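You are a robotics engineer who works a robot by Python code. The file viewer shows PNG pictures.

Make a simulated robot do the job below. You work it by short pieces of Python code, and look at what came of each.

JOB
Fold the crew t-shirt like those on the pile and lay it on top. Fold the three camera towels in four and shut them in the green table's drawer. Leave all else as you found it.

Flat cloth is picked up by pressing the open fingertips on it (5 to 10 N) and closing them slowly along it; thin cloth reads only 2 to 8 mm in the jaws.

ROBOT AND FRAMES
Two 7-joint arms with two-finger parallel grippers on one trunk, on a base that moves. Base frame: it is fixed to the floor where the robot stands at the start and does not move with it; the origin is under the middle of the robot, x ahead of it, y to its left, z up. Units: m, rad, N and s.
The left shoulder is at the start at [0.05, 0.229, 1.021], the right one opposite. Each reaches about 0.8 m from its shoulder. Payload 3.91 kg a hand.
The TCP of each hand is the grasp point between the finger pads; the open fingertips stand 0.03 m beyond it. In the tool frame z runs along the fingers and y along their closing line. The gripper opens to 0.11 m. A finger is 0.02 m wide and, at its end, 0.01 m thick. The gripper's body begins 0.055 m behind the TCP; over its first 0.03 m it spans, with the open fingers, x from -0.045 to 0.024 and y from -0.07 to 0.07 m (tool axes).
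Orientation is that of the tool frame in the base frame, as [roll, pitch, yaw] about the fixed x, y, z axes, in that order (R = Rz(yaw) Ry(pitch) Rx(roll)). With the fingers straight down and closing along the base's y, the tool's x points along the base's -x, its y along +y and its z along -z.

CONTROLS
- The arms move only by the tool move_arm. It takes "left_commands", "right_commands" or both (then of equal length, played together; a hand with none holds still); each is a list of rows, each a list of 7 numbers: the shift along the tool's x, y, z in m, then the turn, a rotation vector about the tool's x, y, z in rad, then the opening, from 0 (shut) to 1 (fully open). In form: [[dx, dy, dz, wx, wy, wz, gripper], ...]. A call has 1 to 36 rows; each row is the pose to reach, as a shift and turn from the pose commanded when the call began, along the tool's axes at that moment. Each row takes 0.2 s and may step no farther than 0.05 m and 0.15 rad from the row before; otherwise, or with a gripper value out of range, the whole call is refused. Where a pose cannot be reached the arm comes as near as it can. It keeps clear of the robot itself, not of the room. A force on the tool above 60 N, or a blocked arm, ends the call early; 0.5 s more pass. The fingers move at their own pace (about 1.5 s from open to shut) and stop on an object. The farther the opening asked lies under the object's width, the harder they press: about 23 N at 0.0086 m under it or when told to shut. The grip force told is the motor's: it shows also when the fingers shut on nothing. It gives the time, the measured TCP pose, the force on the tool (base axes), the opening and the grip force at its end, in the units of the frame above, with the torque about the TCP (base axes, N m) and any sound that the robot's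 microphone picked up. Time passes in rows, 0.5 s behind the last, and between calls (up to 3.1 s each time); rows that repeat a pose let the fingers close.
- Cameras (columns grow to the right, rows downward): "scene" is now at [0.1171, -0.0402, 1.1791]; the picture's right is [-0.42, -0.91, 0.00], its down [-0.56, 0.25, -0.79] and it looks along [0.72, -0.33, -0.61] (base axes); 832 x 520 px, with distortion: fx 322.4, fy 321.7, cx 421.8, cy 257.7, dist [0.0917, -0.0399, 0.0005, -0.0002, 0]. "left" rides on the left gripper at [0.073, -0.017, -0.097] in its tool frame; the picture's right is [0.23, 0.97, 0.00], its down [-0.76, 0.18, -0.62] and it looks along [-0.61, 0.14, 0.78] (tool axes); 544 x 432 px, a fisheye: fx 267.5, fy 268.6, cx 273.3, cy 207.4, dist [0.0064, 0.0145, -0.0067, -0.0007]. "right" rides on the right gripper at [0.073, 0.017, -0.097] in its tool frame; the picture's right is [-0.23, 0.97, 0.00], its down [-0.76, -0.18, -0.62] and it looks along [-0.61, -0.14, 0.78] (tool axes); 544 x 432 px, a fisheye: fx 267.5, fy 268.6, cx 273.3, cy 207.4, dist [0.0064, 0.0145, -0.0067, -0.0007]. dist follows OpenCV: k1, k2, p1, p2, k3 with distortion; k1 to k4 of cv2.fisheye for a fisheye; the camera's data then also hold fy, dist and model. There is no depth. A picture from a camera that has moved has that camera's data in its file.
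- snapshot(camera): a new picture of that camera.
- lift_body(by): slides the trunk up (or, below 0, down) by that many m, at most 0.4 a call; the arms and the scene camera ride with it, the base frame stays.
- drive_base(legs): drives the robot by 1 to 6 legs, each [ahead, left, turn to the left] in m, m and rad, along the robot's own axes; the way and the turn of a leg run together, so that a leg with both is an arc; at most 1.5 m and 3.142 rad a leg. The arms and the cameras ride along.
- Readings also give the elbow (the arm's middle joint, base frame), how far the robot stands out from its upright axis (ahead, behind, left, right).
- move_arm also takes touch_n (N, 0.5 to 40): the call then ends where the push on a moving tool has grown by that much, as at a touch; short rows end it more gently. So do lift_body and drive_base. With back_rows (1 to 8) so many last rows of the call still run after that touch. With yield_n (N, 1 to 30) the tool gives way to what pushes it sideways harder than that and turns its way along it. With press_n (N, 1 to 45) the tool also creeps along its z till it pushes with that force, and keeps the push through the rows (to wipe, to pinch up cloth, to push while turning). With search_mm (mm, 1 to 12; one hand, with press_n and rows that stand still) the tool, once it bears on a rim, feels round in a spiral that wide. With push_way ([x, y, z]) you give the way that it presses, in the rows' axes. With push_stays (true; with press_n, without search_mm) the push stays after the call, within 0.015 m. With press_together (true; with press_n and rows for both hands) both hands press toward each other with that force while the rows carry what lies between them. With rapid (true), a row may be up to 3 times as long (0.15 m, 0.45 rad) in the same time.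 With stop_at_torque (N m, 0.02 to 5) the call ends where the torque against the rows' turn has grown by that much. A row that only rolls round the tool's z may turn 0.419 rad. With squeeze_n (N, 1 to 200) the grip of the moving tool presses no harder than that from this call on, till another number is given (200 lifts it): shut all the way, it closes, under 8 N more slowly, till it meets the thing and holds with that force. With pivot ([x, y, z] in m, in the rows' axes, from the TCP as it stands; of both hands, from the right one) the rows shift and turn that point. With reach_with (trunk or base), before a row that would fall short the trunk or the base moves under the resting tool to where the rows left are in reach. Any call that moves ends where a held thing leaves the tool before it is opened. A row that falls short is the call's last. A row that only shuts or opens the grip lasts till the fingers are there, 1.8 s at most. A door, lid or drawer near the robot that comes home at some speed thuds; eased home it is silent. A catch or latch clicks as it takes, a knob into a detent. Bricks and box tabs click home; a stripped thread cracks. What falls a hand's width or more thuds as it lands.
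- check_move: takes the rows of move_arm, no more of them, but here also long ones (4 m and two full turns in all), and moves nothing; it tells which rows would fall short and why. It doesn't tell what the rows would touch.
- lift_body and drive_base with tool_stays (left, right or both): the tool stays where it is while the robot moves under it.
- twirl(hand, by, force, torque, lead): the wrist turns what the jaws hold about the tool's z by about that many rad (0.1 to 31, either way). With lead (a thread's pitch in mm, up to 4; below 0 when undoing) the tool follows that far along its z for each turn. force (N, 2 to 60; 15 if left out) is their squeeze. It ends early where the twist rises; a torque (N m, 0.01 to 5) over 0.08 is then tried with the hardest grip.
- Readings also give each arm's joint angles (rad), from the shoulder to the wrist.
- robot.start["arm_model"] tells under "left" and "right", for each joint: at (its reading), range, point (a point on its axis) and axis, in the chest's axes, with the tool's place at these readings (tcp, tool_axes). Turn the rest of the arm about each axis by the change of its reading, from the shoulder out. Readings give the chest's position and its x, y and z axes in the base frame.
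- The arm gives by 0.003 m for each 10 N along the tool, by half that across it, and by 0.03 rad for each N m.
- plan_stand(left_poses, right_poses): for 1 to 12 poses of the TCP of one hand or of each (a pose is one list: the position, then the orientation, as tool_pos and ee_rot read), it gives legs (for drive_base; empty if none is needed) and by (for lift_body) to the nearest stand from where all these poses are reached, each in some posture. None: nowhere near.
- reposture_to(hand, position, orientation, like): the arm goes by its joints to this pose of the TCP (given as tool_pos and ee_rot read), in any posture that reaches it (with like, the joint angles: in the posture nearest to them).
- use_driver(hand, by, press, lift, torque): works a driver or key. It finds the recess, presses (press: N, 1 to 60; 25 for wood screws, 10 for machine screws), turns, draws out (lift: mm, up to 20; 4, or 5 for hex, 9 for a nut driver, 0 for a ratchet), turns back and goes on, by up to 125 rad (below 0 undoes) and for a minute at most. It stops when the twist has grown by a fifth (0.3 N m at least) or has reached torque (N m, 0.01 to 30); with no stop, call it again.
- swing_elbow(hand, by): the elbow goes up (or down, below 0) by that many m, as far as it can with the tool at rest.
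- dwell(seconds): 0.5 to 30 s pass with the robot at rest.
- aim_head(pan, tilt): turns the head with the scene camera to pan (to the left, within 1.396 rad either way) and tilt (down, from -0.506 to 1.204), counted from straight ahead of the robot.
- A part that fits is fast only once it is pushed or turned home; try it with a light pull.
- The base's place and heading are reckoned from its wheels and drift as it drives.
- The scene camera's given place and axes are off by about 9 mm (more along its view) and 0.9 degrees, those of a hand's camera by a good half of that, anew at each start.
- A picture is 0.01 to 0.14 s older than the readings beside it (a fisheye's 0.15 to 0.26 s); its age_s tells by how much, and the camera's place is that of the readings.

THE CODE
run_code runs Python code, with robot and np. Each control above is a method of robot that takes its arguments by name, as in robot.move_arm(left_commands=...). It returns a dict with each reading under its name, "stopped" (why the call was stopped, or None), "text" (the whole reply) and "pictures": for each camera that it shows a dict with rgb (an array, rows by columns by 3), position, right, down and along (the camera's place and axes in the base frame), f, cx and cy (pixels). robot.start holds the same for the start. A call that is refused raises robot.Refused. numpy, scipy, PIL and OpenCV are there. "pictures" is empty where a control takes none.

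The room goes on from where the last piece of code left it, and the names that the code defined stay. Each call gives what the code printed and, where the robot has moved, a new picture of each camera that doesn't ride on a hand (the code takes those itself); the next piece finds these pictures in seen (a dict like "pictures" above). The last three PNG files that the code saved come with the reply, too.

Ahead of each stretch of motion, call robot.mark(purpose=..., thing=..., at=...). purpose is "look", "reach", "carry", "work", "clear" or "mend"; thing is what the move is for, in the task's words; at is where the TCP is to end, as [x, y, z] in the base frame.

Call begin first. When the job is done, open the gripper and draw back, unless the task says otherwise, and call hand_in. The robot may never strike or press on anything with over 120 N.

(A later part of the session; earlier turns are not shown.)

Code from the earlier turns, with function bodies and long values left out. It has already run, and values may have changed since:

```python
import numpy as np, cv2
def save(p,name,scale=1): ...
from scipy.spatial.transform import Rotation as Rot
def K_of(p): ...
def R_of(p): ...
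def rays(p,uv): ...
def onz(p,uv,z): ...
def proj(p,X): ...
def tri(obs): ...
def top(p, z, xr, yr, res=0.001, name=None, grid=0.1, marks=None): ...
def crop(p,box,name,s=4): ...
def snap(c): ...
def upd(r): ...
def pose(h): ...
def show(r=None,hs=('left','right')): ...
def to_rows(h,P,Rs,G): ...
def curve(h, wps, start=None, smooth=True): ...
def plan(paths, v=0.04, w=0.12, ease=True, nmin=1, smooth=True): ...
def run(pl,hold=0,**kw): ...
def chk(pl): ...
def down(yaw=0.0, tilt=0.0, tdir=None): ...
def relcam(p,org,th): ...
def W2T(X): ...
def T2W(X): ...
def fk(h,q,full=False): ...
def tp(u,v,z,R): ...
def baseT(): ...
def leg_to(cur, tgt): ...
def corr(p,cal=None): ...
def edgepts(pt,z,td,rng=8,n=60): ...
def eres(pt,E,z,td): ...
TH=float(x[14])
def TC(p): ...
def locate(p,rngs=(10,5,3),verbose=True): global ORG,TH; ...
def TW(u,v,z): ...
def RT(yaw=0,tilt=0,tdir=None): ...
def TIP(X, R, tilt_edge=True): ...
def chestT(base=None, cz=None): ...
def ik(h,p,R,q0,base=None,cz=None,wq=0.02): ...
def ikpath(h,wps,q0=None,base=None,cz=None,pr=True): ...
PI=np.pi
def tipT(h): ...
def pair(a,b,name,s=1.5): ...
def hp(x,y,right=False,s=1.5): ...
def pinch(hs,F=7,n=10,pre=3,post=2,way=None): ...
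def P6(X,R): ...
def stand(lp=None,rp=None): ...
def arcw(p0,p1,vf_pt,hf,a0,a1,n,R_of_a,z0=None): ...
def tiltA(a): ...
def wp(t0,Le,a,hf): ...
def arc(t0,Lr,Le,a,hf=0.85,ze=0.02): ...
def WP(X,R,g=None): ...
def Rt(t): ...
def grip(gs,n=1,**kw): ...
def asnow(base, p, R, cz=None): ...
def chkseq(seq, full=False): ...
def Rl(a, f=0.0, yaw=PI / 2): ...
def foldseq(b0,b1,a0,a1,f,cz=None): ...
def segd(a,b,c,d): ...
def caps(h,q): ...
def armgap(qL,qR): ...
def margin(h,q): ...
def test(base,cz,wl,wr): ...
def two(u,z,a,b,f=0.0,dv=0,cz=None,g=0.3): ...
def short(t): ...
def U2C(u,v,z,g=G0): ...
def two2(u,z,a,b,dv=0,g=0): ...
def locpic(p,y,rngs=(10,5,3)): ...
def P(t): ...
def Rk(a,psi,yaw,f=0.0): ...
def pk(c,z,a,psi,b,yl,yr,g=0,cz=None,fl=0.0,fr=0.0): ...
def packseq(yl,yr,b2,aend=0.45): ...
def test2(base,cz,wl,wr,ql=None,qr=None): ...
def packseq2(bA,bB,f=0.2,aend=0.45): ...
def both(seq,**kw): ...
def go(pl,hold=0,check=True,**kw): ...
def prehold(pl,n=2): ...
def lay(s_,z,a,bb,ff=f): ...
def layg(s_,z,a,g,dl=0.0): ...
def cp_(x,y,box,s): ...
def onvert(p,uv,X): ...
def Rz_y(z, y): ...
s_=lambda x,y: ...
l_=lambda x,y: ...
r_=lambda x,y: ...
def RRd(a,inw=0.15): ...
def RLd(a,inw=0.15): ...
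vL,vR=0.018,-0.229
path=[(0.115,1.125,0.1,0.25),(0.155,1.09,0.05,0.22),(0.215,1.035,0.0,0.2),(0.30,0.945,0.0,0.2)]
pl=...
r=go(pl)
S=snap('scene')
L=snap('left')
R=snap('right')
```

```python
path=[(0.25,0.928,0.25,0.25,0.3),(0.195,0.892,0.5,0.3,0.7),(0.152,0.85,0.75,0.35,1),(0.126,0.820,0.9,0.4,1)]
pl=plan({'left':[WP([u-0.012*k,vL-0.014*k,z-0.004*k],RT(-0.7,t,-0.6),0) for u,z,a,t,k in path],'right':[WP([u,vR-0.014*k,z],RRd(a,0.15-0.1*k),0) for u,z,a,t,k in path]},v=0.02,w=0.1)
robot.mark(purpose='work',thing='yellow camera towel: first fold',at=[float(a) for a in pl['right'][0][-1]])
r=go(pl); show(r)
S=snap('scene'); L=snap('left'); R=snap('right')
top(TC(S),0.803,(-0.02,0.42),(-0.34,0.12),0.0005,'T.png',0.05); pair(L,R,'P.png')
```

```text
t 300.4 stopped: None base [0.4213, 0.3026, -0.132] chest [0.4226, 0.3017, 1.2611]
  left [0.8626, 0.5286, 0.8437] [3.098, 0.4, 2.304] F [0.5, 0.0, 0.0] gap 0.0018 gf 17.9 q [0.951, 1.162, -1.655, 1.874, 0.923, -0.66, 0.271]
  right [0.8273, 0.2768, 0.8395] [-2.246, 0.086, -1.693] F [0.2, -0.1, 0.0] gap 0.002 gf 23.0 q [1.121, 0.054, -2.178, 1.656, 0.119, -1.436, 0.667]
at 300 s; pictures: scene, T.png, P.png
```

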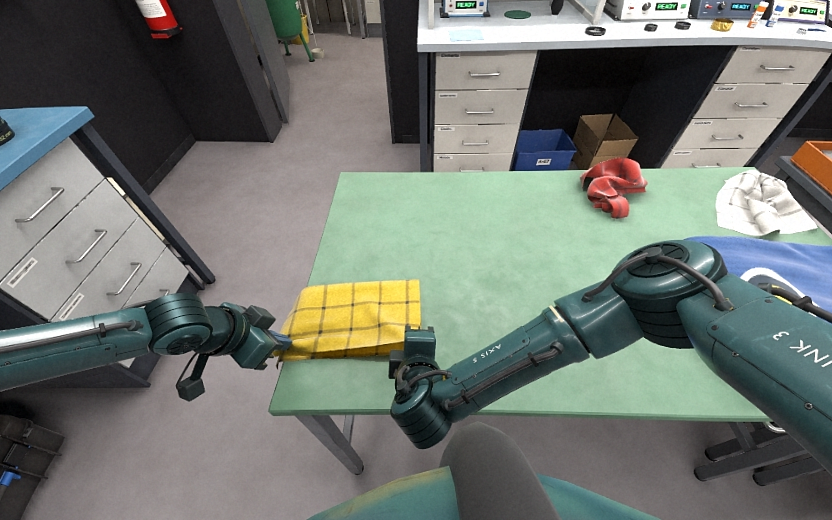

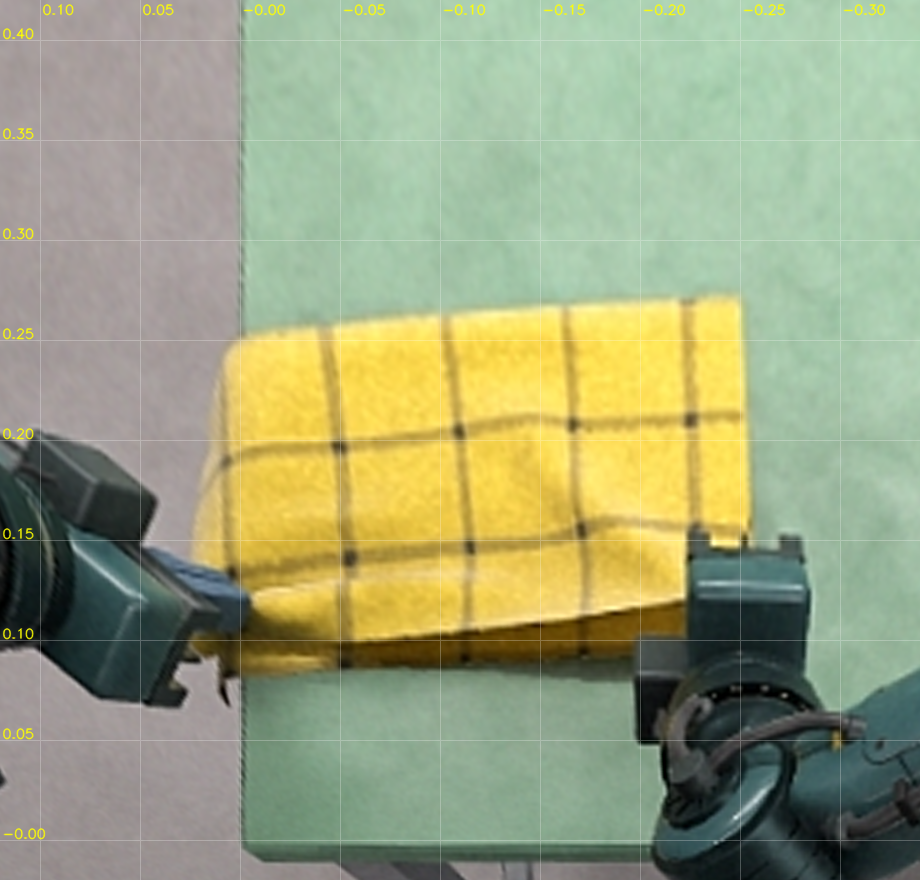

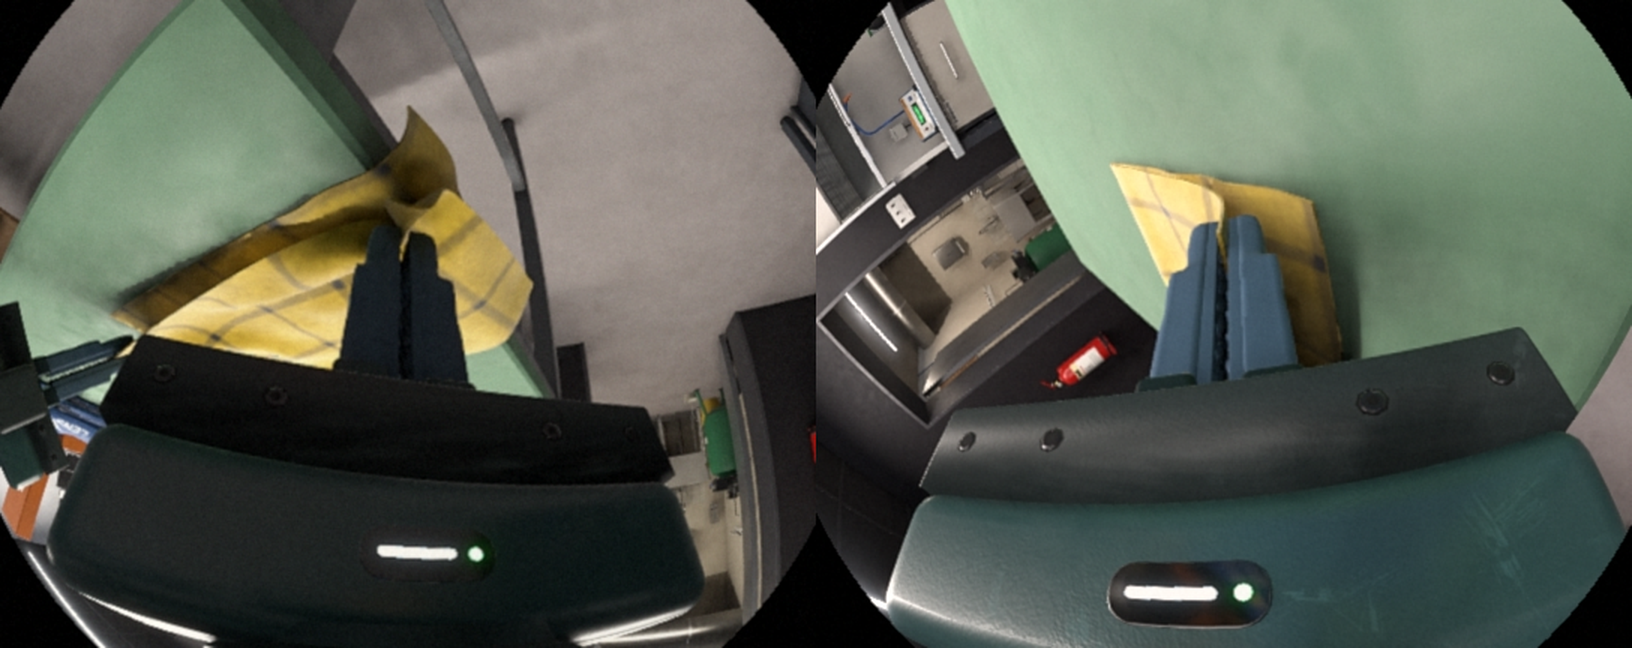

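```python
robot.mark(purpose='clear',thing='yellow camera towel',at=[float(a) for a in T2W([0.02,-0.45,0.95])])
r=grip({'left':0.28,'right':0.14})
tl,tr=tipT('left'),tipT('right'); Rl0,Rr0=pose('left')[1],pose('right')[1]
pl=plan({'left':[WP(tl+[-0.008,0.008,0.025],Rl0,0.30),WP([0.115,0.05,0.86],RT(-0.4,0.6,-1.1),0.45),WP([0.16,0.085,0.82],RT(0,1.15,-PI/2),0.65)],
         'right':[WP(tr+[-0.028,-0.018,0.006],Rr0,0.16),WP([0.06,-0.31,0.86],RRd(0.8),0.2),WP([0.06,-0.50,0.95],RRd(0.6),0.3)]},v=0.03)
r=go(pl); show(r)
S=snap('scene'); L=snap('left')
top(TC(S),0.803,(-0.02,0.42),(-0.34,0.12),0.0005,'T.png',0.05); save(L,'L.png',2)
```

```text
Traceback (most recent call last):
  File "code94", line 7, in <module>
    r=go(pl); show(r)
  File "code61", line 6, in go
    if not t.startswith('every'): raise RuntimeError(t)
                                  ^^^^^^^^^^^^^^^^^^^^^
RuntimeError: left hand would fall short: row 13, 14 (row 13: the arm is stretched; short by 0.005 m and 0.035 rad; the last pose is in reach with the trunk moved by -0.15 m; with reach_with the robot looks for a place from which the rows are in reach)
at 301 s; pictures: scene
```

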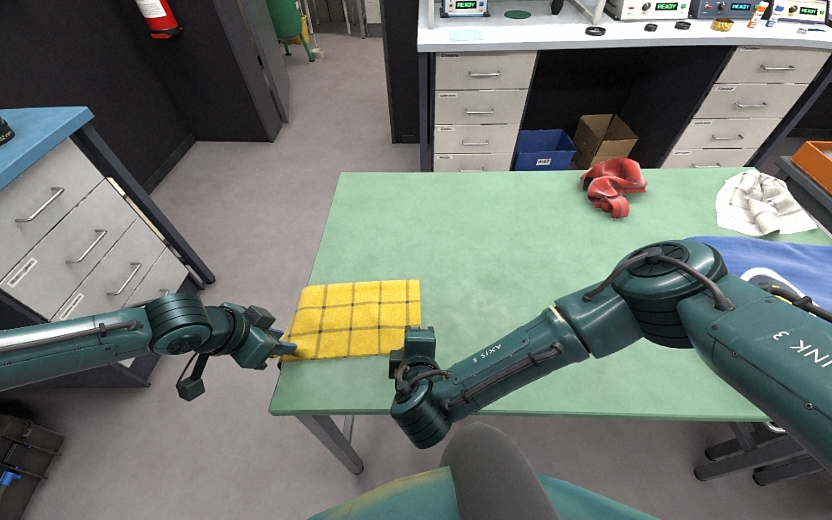

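```python
pl=plan({'left':[WP(tl+[-0.008,0.008,0.025],Rl0,0.30),WP([0.12,0.05,0.90],RT(-0.4,0.6,-1.1),0.45),WP([0.16,0.085,0.965],RT(0,1.15,-PI/2),0.65)],
         'right':[WP(tr+[-0.028,-0.018,0.006],Rr0,0.16),WP([0.06,-0.32,0.89],RRd(0.8),0.2),WP([0.06,-0.50,1.08],RRd(0.6),0.3)]},v=0.035)
r=go(pl)
robot.mark(purpose='reach',thing='yellow camera towel, short side',at=[float(a) for a in TIP([0.16,0.085,0.815],RT(0,1.15,-PI/2))])
r=upd(robot.lift_body(by=-0.15)); show(r); print(tipT('left'))
S=snap('scene'); L=snap('left')
top(TC(S),0.803,(-0.02,0.42),(-0.34,0.12),0.0005,'T.png',0.05); save(L,'L.png',2)
```

```text
Traceback (most recent call last):
  File "code95", line 4, in <module>
    r=go(pl)
  File "code61", line 6, in go
    if not t.startswith('every'): raise RuntimeError(t)
                                  ^^^^^^^^^^^^^^^^^^^^^
RuntimeError: right hand would fall short: row 10, 11, 12, 13, 14 (row 10: joint 4 at its end (1 is at the shoulder); short by 0.033 m and 0.017 rad; the last pose is in reach with the trunk moved by -0.15 m; with reach_with the robot looks for a place from which the rows are in reach)
at 301 s; pictures: scene
```

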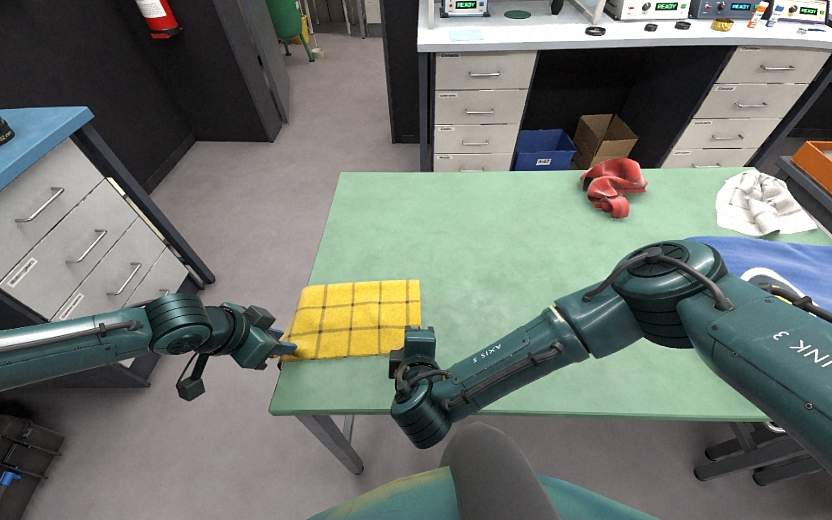

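```python
pl=plan({'left':[WP(tl+[-0.008,0.008,0.025],Rl0,0.30),WP([0.12,0.05,0.90],RT(-0.4,0.6,-1.1),0.45),WP([0.16,0.085,0.965],RT(0,1.15,-PI/2),0.65)],
         'right':[WP(tr+[-0.028,-0.018,0.006],Rr0,0.16),WP([0.10,-0.33,0.89],RRd(0.7),0.2),WP([0.18,-0.50,1.06],RRd(0.4),0.3)]},v=0.035)
robot.mark(purpose='clear',thing='yellow camera towel',at=[float(a) for a in pl['right'][0][-1]])
r=go(pl)
robot.mark(purpose='reach',thing='yellow camera towel, short side',at=[float(a) for a in TIP([0.16,0.085,0.815],RT(0,1.15,-PI/2))])
r=upd(robot.lift_body(by=-0.15)); show(r); print(tipT('left'))
S=snap('scene'); L=snap('left')
top(TC(S),0.803,(-0.02,0.42),(-0.34,0.12),0.0005,'T.png',0.05); save(L,'L.png',2)
```

```text
t 307.8 stopped: None base [0.4212, 0.3026, -0.132] chest [0.4225, 0.3017, 1.1101]
  left [0.9305, 0.624, 0.8279] [-1.995, -0.002, 3.009] F [0.4, 0.0, -0.3] gap 0.0705 gf 0.0 q [0.984, 1.065, -1.333, 0.911, 2.637, -1.564, -0.428]
  right [0.858, 0.0122, 0.9379] [-2.744, 0.157, -1.702] F [-0.1, -0.1, -0.2] gap 0.0312 gf 0.0 q [2.026, 1.023, -2.114, 2.063, 1.428, -0.997, -0.468]
[0.1600049  0.08528487 0.81555217]
at 308 s; pictures: scene, T.png, L.png
```

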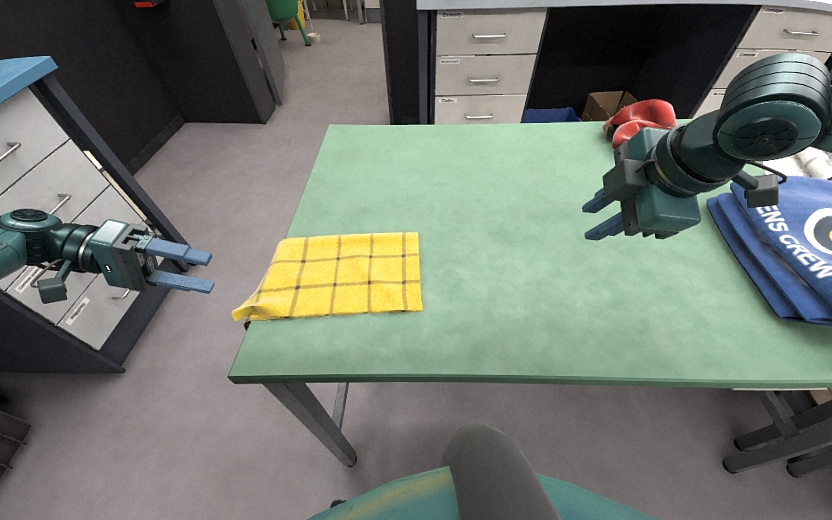

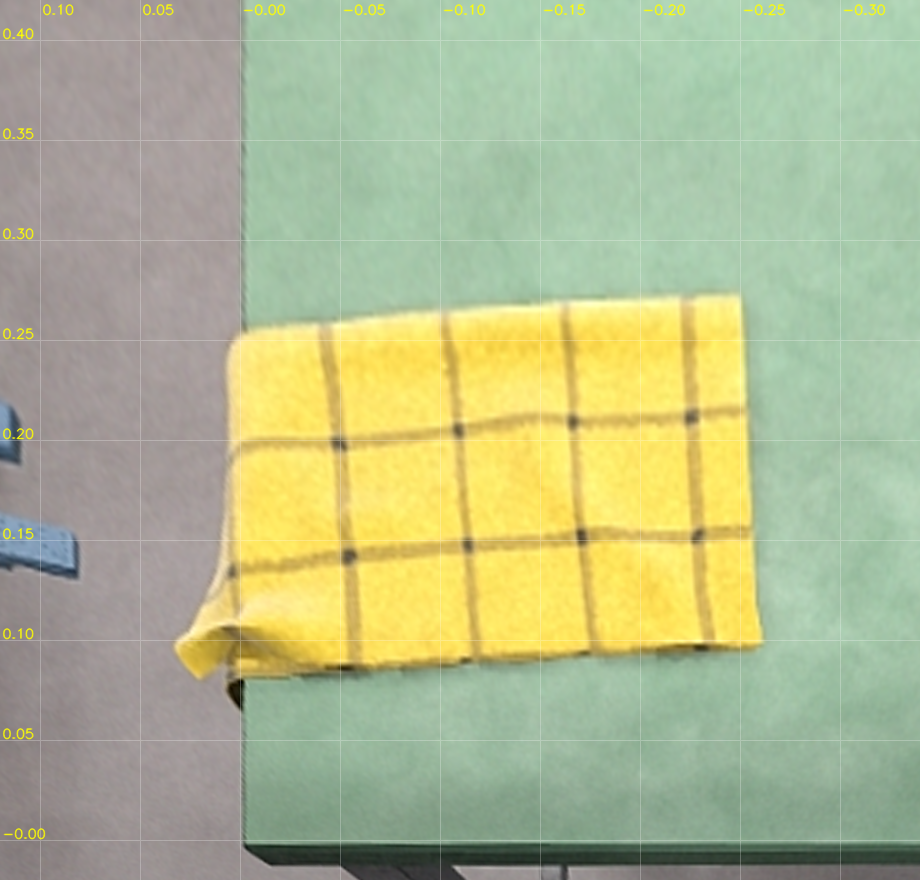

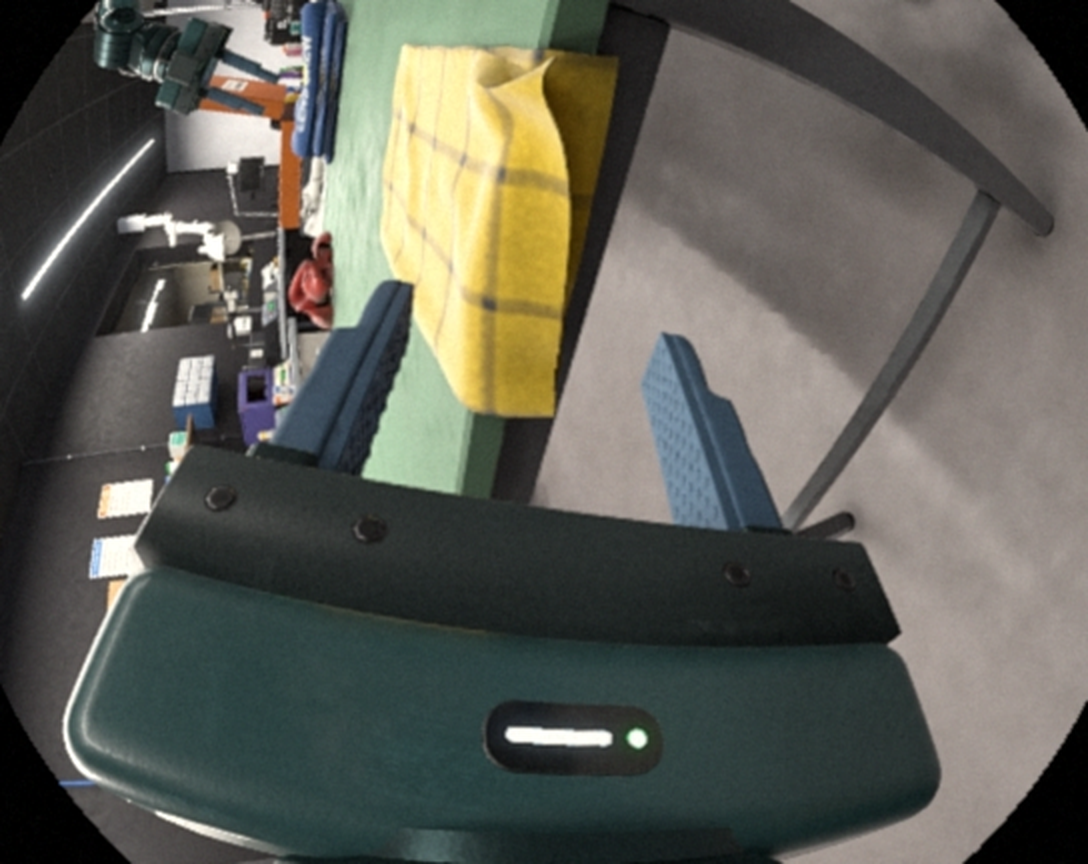

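```python
l_=lambda x,y:(TC(L),((x+.5)/2-.5,(y+.5)/2-.5))
def t_(x,y,z=0.803,u1=0.42,v1=0.12,res=0.0005): return (TC(S),tuple(proj(TC(S),[[u1-y*res,v1-x*res,z]])[0]))
for n,o in {'dot1':[t_(232,571),l_(501,174)],'dot2':[t_(230,452),l_(488,303)],'C1':[t_(200,678),l_(553,57)],'C4':[t_(242,711),l_(617,58)],'in1':[t_(349,555),l_(463,160)],'in2':[t_(338,442),l_(451,268)]}.items():
    X,e=tri(o); print(n,X.round(3),np.round(e,4))
pL=TC(L); o=pL['position']; print(o)
for uv in [(570,190),(590,190),(565,312),(555,415),(470,410),(500,418),(545,418),(557,10),(605,10)]:
    d=rays(pL,[l_(*uv)[1]])[0]; print(uv,[(o+d*(v-o[1])/d[1]).round(3) for v in (0,0.01,0.02,0.03)])
crop(L,(220,10,330,220),'Lc.png',6)
```

```text
dot1 [0.135 0.003 0.805] [0.0014 0.0014]
dot2 [0.194 0.005 0.801] [0.0013 0.0013]
C1 [0.085 0.021 0.802] [0.0032 0.0032]
C4 [0.081 0.016 0.776] [0.0016 0.0016]
in1 [ 0.145 -0.054  0.802] [0.0011 0.0011]
in2 [ 0.201 -0.048  0.801] [0.0004 0.0004]
[0.08719308 0.1942584  0.8843    ]
(570, 190) [array([ 0.141, -0.   ,  0.772]), array([0.138, 0.01 , 0.778]), array([0.135, 0.02 , 0.784]), array([0.132, 0.03 , 0.789])]
(590, 190) [array([0.14 , 0.   , 0.763]), array([0.137, 0.01 , 0.769]), array([0.134, 0.02 , 0.775]), array([0.132, 0.03 , 0.781])]
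(565, 312) [array([ 0.201, -0.   ,  0.758]), array([0.195, 0.01 , 0.764]), array([0.189, 0.02 , 0.771]), array([0.183, 0.03 , 0.777])]
(555, 415) [array([0.267, 0.   , 0.746]), array([0.257, 0.01 , 0.753]), array([0.248, 0.02 , 0.76 ]), array([0.239, 0.03 , 0.767])]
(470, 410) [array([0.257, 0.   , 0.797]), array([0.248, 0.01 , 0.802]), array([0.24 , 0.02 , 0.806]), array([0.231, 0.03 , 0.811])]
(500, 418) [array([0.265, 0.   , 0.779]), array([0.255, 0.01 , 0.785]), array([0.246, 0.02 , 0.79 ]), array([0.237, 0.03 , 0.795])]
(545, 418) [array([0.268, 0.   , 0.752]), array([0.259, 0.01 , 0.758]), array([0.249, 0.02 , 0.765]), array([0.24 , 0.03 , 0.772])]
(557, 10) [array([0.07 , 0.   , 0.797]), array([0.071, 0.01 , 0.802]), array([0.072, 0.02 , 0.806]), array([0.073, 0.03 , 0.81 ])]
(605, 10) [array([0.065, 0.   , 0.778]), array([0.066, 0.01 , 0.783]), array([0.067, 0.02 , 0.789]), array([0.068, 0.03 , 0.794])]
at 308 s; pictures: Lc.png
```

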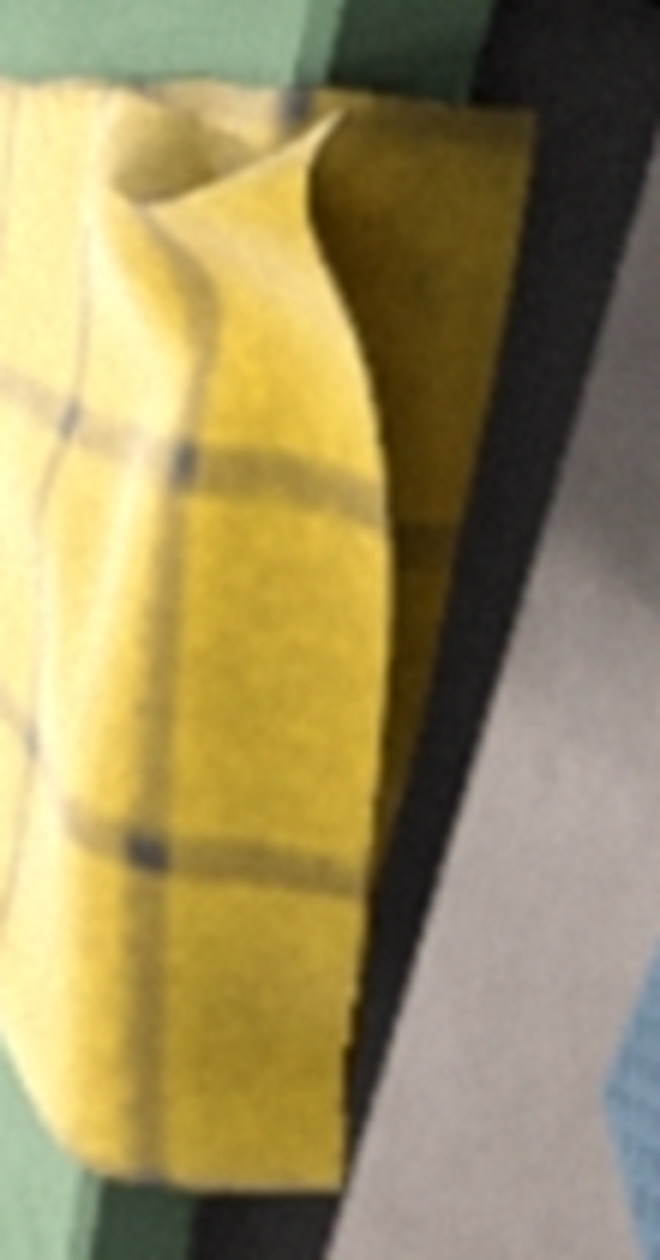

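```python
def LOW(X,R,gap):
    # waypoint from the lower finger's inner tip point X (table frame)
    y=Rot.from_euler('z',-TH).apply(R.apply([0,1,0])); n=y*np.sign(y[2])
    return WP(np.array(X)+n*gap/2,R,gap/0.11)
Rg=RT(0.04,1.3,-PI/2+0.04); ug=0.168
pl=plan({'left':[LOW([ug-0.002,0.04,0.756],Rg,0.06),LOW([ug,-0.002,0.758],Rg,0.06)]},v=0.02)
robot.mark(purpose='reach',thing='yellow camera towel, short side',at=[float(a) for a in TIP([ug,0.009,0.797],Rg)])
r=go(pl); show(r,['left'])
L=snap('left'); L1=L
pl=plan({'left':[LOW([ug,-0.001,0.768],Rg,0.06),LOW([ug,0.010,0.777],Rg,0.06),LOW([ug,0.011,0.793],Rg,0.055)]},v=0.006,ease=False)
r=go(pl,touch_n=4); show(r,['left'])
L=snap('left'); S=snap('scene'); pair(L1,L,'P.png'); crop(S,(170,210,330,340),'Sc.png',6)
```

```text
t 309.5 stopped: None base [0.4213, 0.3026, -0.132] chest [0.4226, 0.3017, 1.1108]
  left [0.9251, 0.5296, 0.7948] [-1.836, 0.002, 3.054] F [0.2, 0.1, 0.0] gap 0.0597 gf 0.1 q [0.632, 0.909, -0.876, 1.056, 2.501, -1.417, -0.323]
STOPPED stopped in row 5 (left hand): the force on the tool changed by as much as was asked; the commanded pose now lies on the row's line, as far along as the tool got
t 311.2 stopped: stopped in row 5 (left hand): the force on the tool changed by as much as was asked; the commanded pose now lies on the row's line, as far along as the tool got base [0.4213, 0.3026, -0.132] chest [0.4225, 0.3018, 1.1108]
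  left [0.9265, 0.5391, 0.8092] [-1.845, 0.003, 3.055] F [0.2, 0.1, 0.2] gap 0.0597 gf 0.2 q [0.641, 0.939, -0.86, 1.079, 2.499, -1.429, -0.295]
at 311 s; pictures: scene, P.png, Sc.png
```

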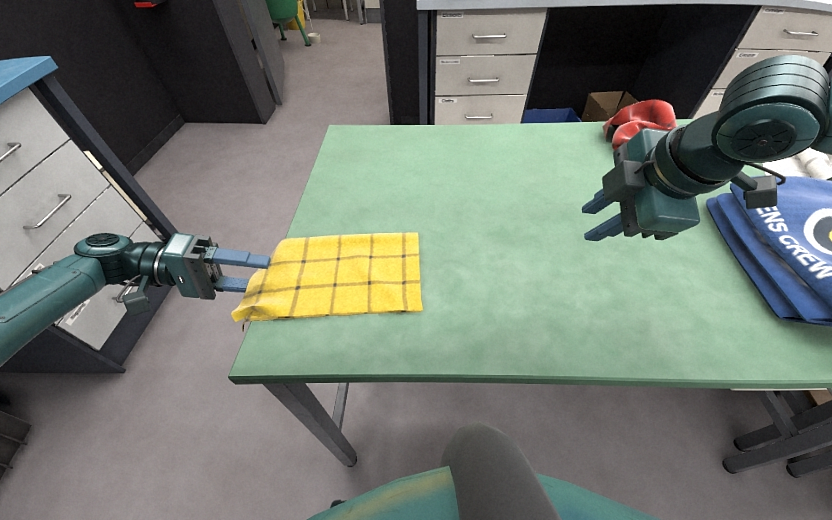

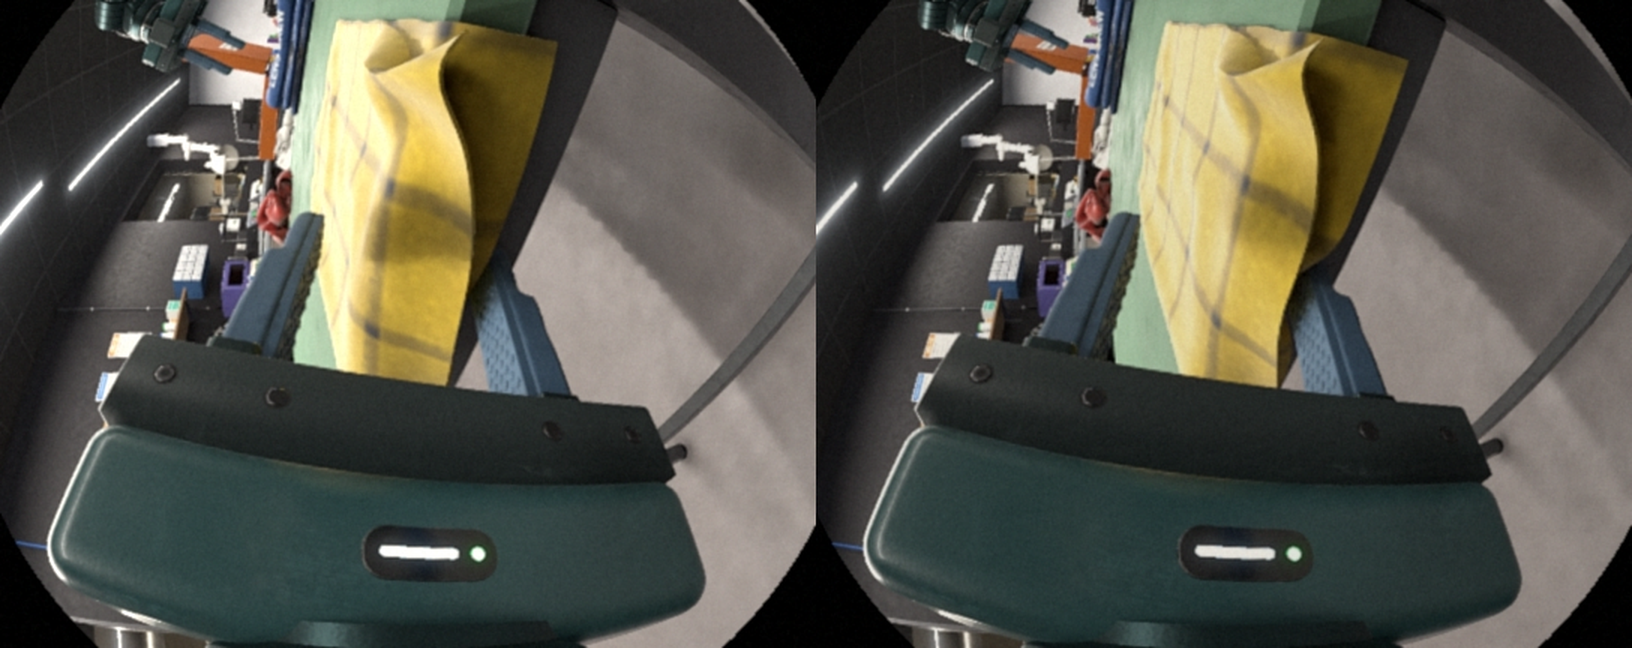

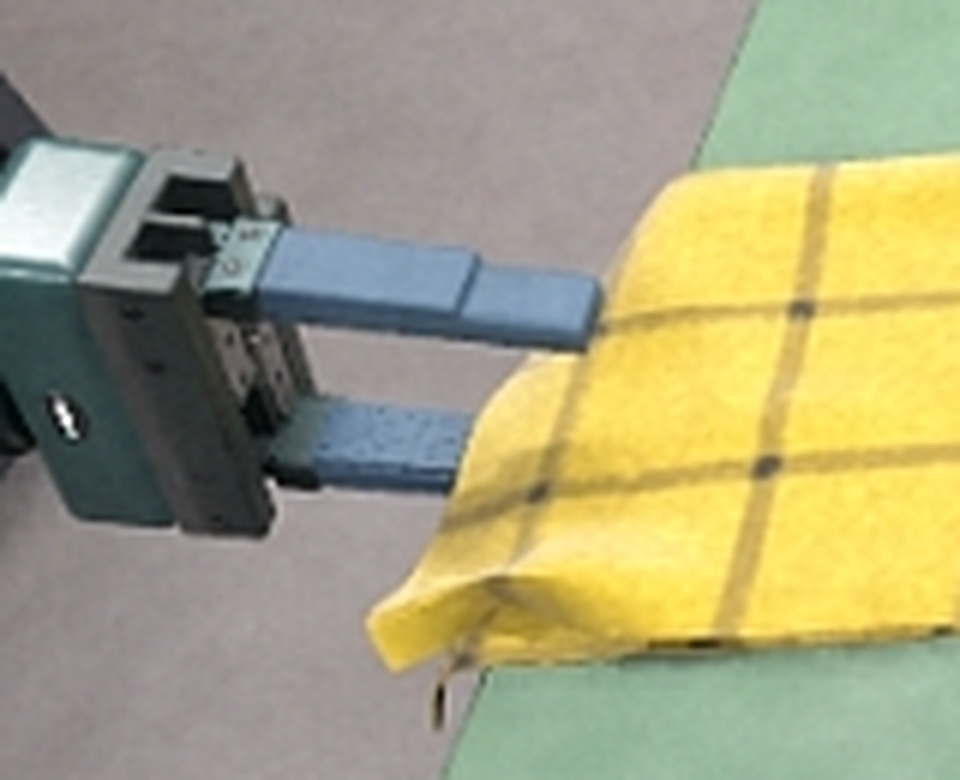

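```python
print(tipT('left'))
pl=plan({'left':[LOW([ug,0.014,0.779],Rg,0.056),LOW([ug,0.015,0.795],Rg,0.04)]},v=0.006,ease=False)
r=go(pl,touch_n=5); show(r,['left'])
L=snap('left'); S=snap('scene'); save(L,'L.png',2); crop(S,(170,210,330,340),'Sc.png',6)
```

```text
[ 0.1684249  -0.0009267   0.80107662]
t 312.8 stopped: None base [0.4213, 0.3026, -0.132] chest [0.4226, 0.3017, 1.1108]
  left [0.9288, 0.55, 0.8217] [-1.837, -0.004, 3.047] F [0.1, 0.1, -0.3] gap 0.0398 gf 0.0 q [0.658, 0.953, -0.85, 1.065, 2.503, -1.473, -0.279]
at 313 s; pictures: scene, L.png, Sc.png
```

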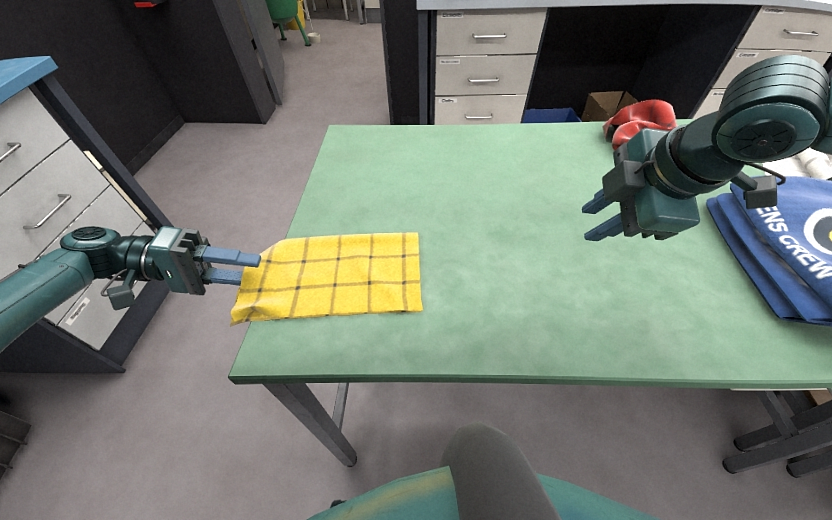

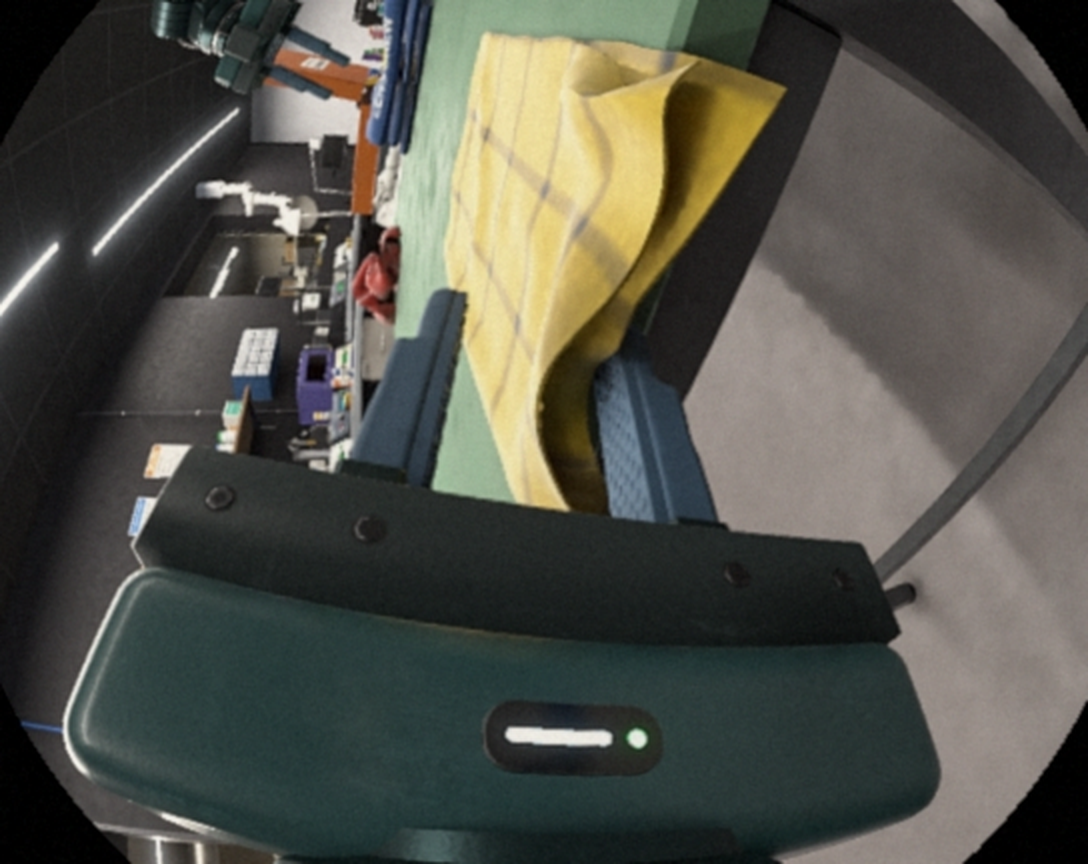

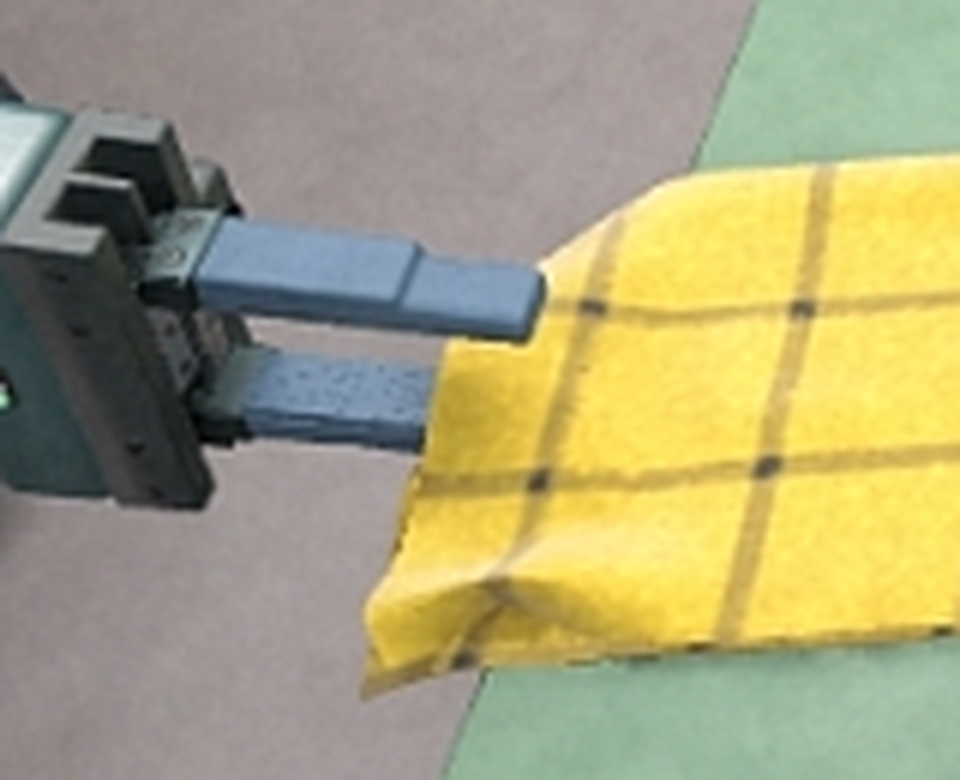

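```python
pl=plan({'left':[LOW([ug,0.013,0.798],Rg,0.0)]},v=0.005,ease=False,nmin=4)
r=go(pl,hold=1); show(r,['left'])
def FL(v,z,l): 
    u=0.168+(0.012-v)*0.066
    return WP([u,v,z],RT(0.05,l,-PI/2+0.05),0)
pl=plan({'left':[FL(-0.005,0.85,0.95),FL(-0.055,0.895,0.45),FL(-0.125,0.905,-0.1)]},v=0.025,w=0.12)
robot.mark(purpose='work',thing='yellow camera towel: second fold',at=[float(a) for a in FL(-0.233,0.825,-0.7)[0]])
r=go(pl); show(r,['left'])
L=snap('left'); S=snap('scene'); R=snap('right'); pair(L,R,'P.png'); crop(S,(230,170,450,340),'Sc.png',5)
```

```text
t 314.6 stopped: None base [0.4213, 0.3026, -0.132] chest [0.4224, 0.3016, 1.1109]
  left [0.9276, 0.5532, 0.8066] [-1.838, 0.005, 3.056] F [0.1, -0.6, 2.3] gap 0.0032 gf 22.9 q [0.639, 0.932, -0.845, 1.021, 2.498, -1.48, -0.323]
t 317.7 stopped: None base [0.4213, 0.3026, -0.132] chest [0.4225, 0.3018, 1.1113]
  left [0.9158, 0.3831, 0.9337] [3.032, 0.0, 3.057] F [0.2, 0.4, -0.1] gap 0.0032 gf 22.9 q [1.45, 0.564, -1.374, 1.658, 1.431, -1.81, 1.119]
at 318 s; pictures: scene, P.png, Sc.png
```

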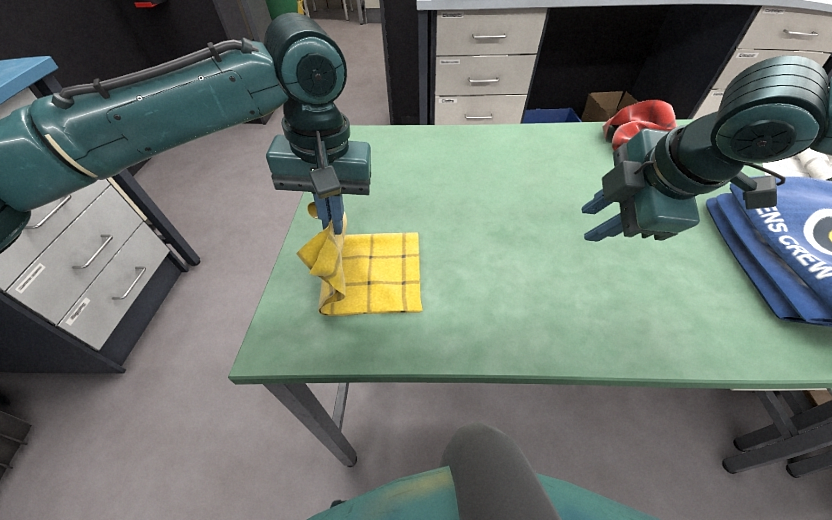

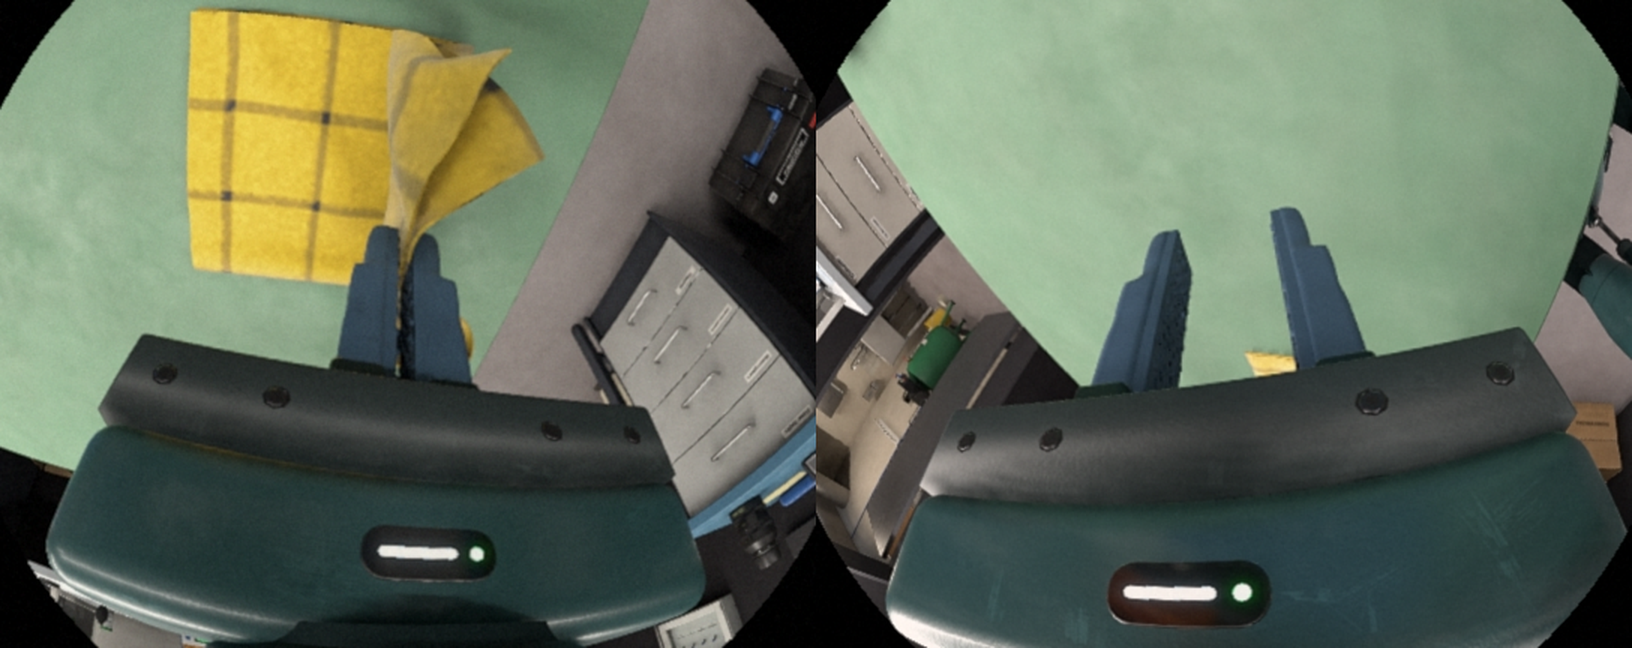

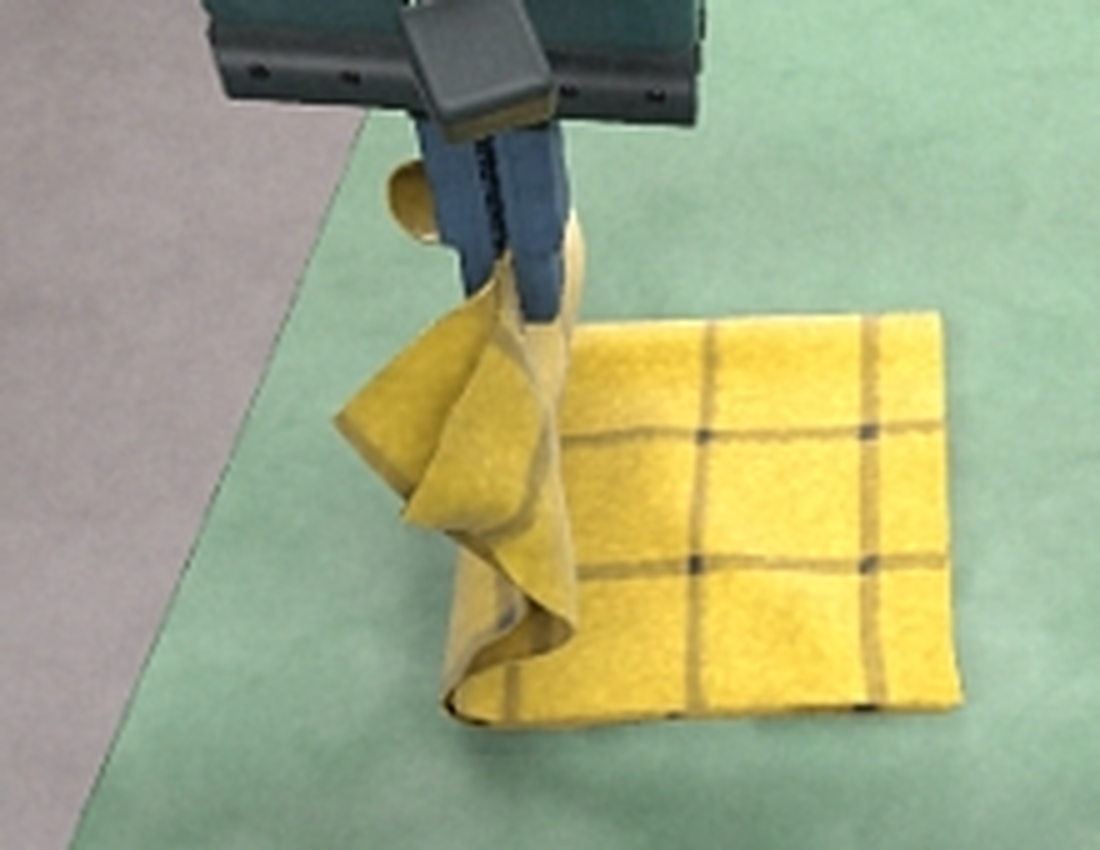

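```python
pl=plan({'left':[FL(-0.175,0.885,-0.5),FL(-0.212,0.855,-0.8)]},v=0.025,w=0.12)
r=go(pl); show(r,['left'])
L=snap('left'); S=snap('scene'); save(L,'L.png',2); crop(S,(260,170,480,340),'Sc.png',5)
```

```text
t 320.3 stopped: None base [0.4213, 0.3026, -0.132] chest [0.4226, 0.3019, 1.1117]
  left [0.9089, 0.2776, 0.8766] [2.349, -0.002, 3.065] F [-0.3, 0.4, 0.2] gap 0.0032 gf 23.1 q [1.613, -0.208, -2.059, 0.97, 1.595, -1.925, 1.164]
at 320 s; pictures: scene, L.png, Sc.png
```

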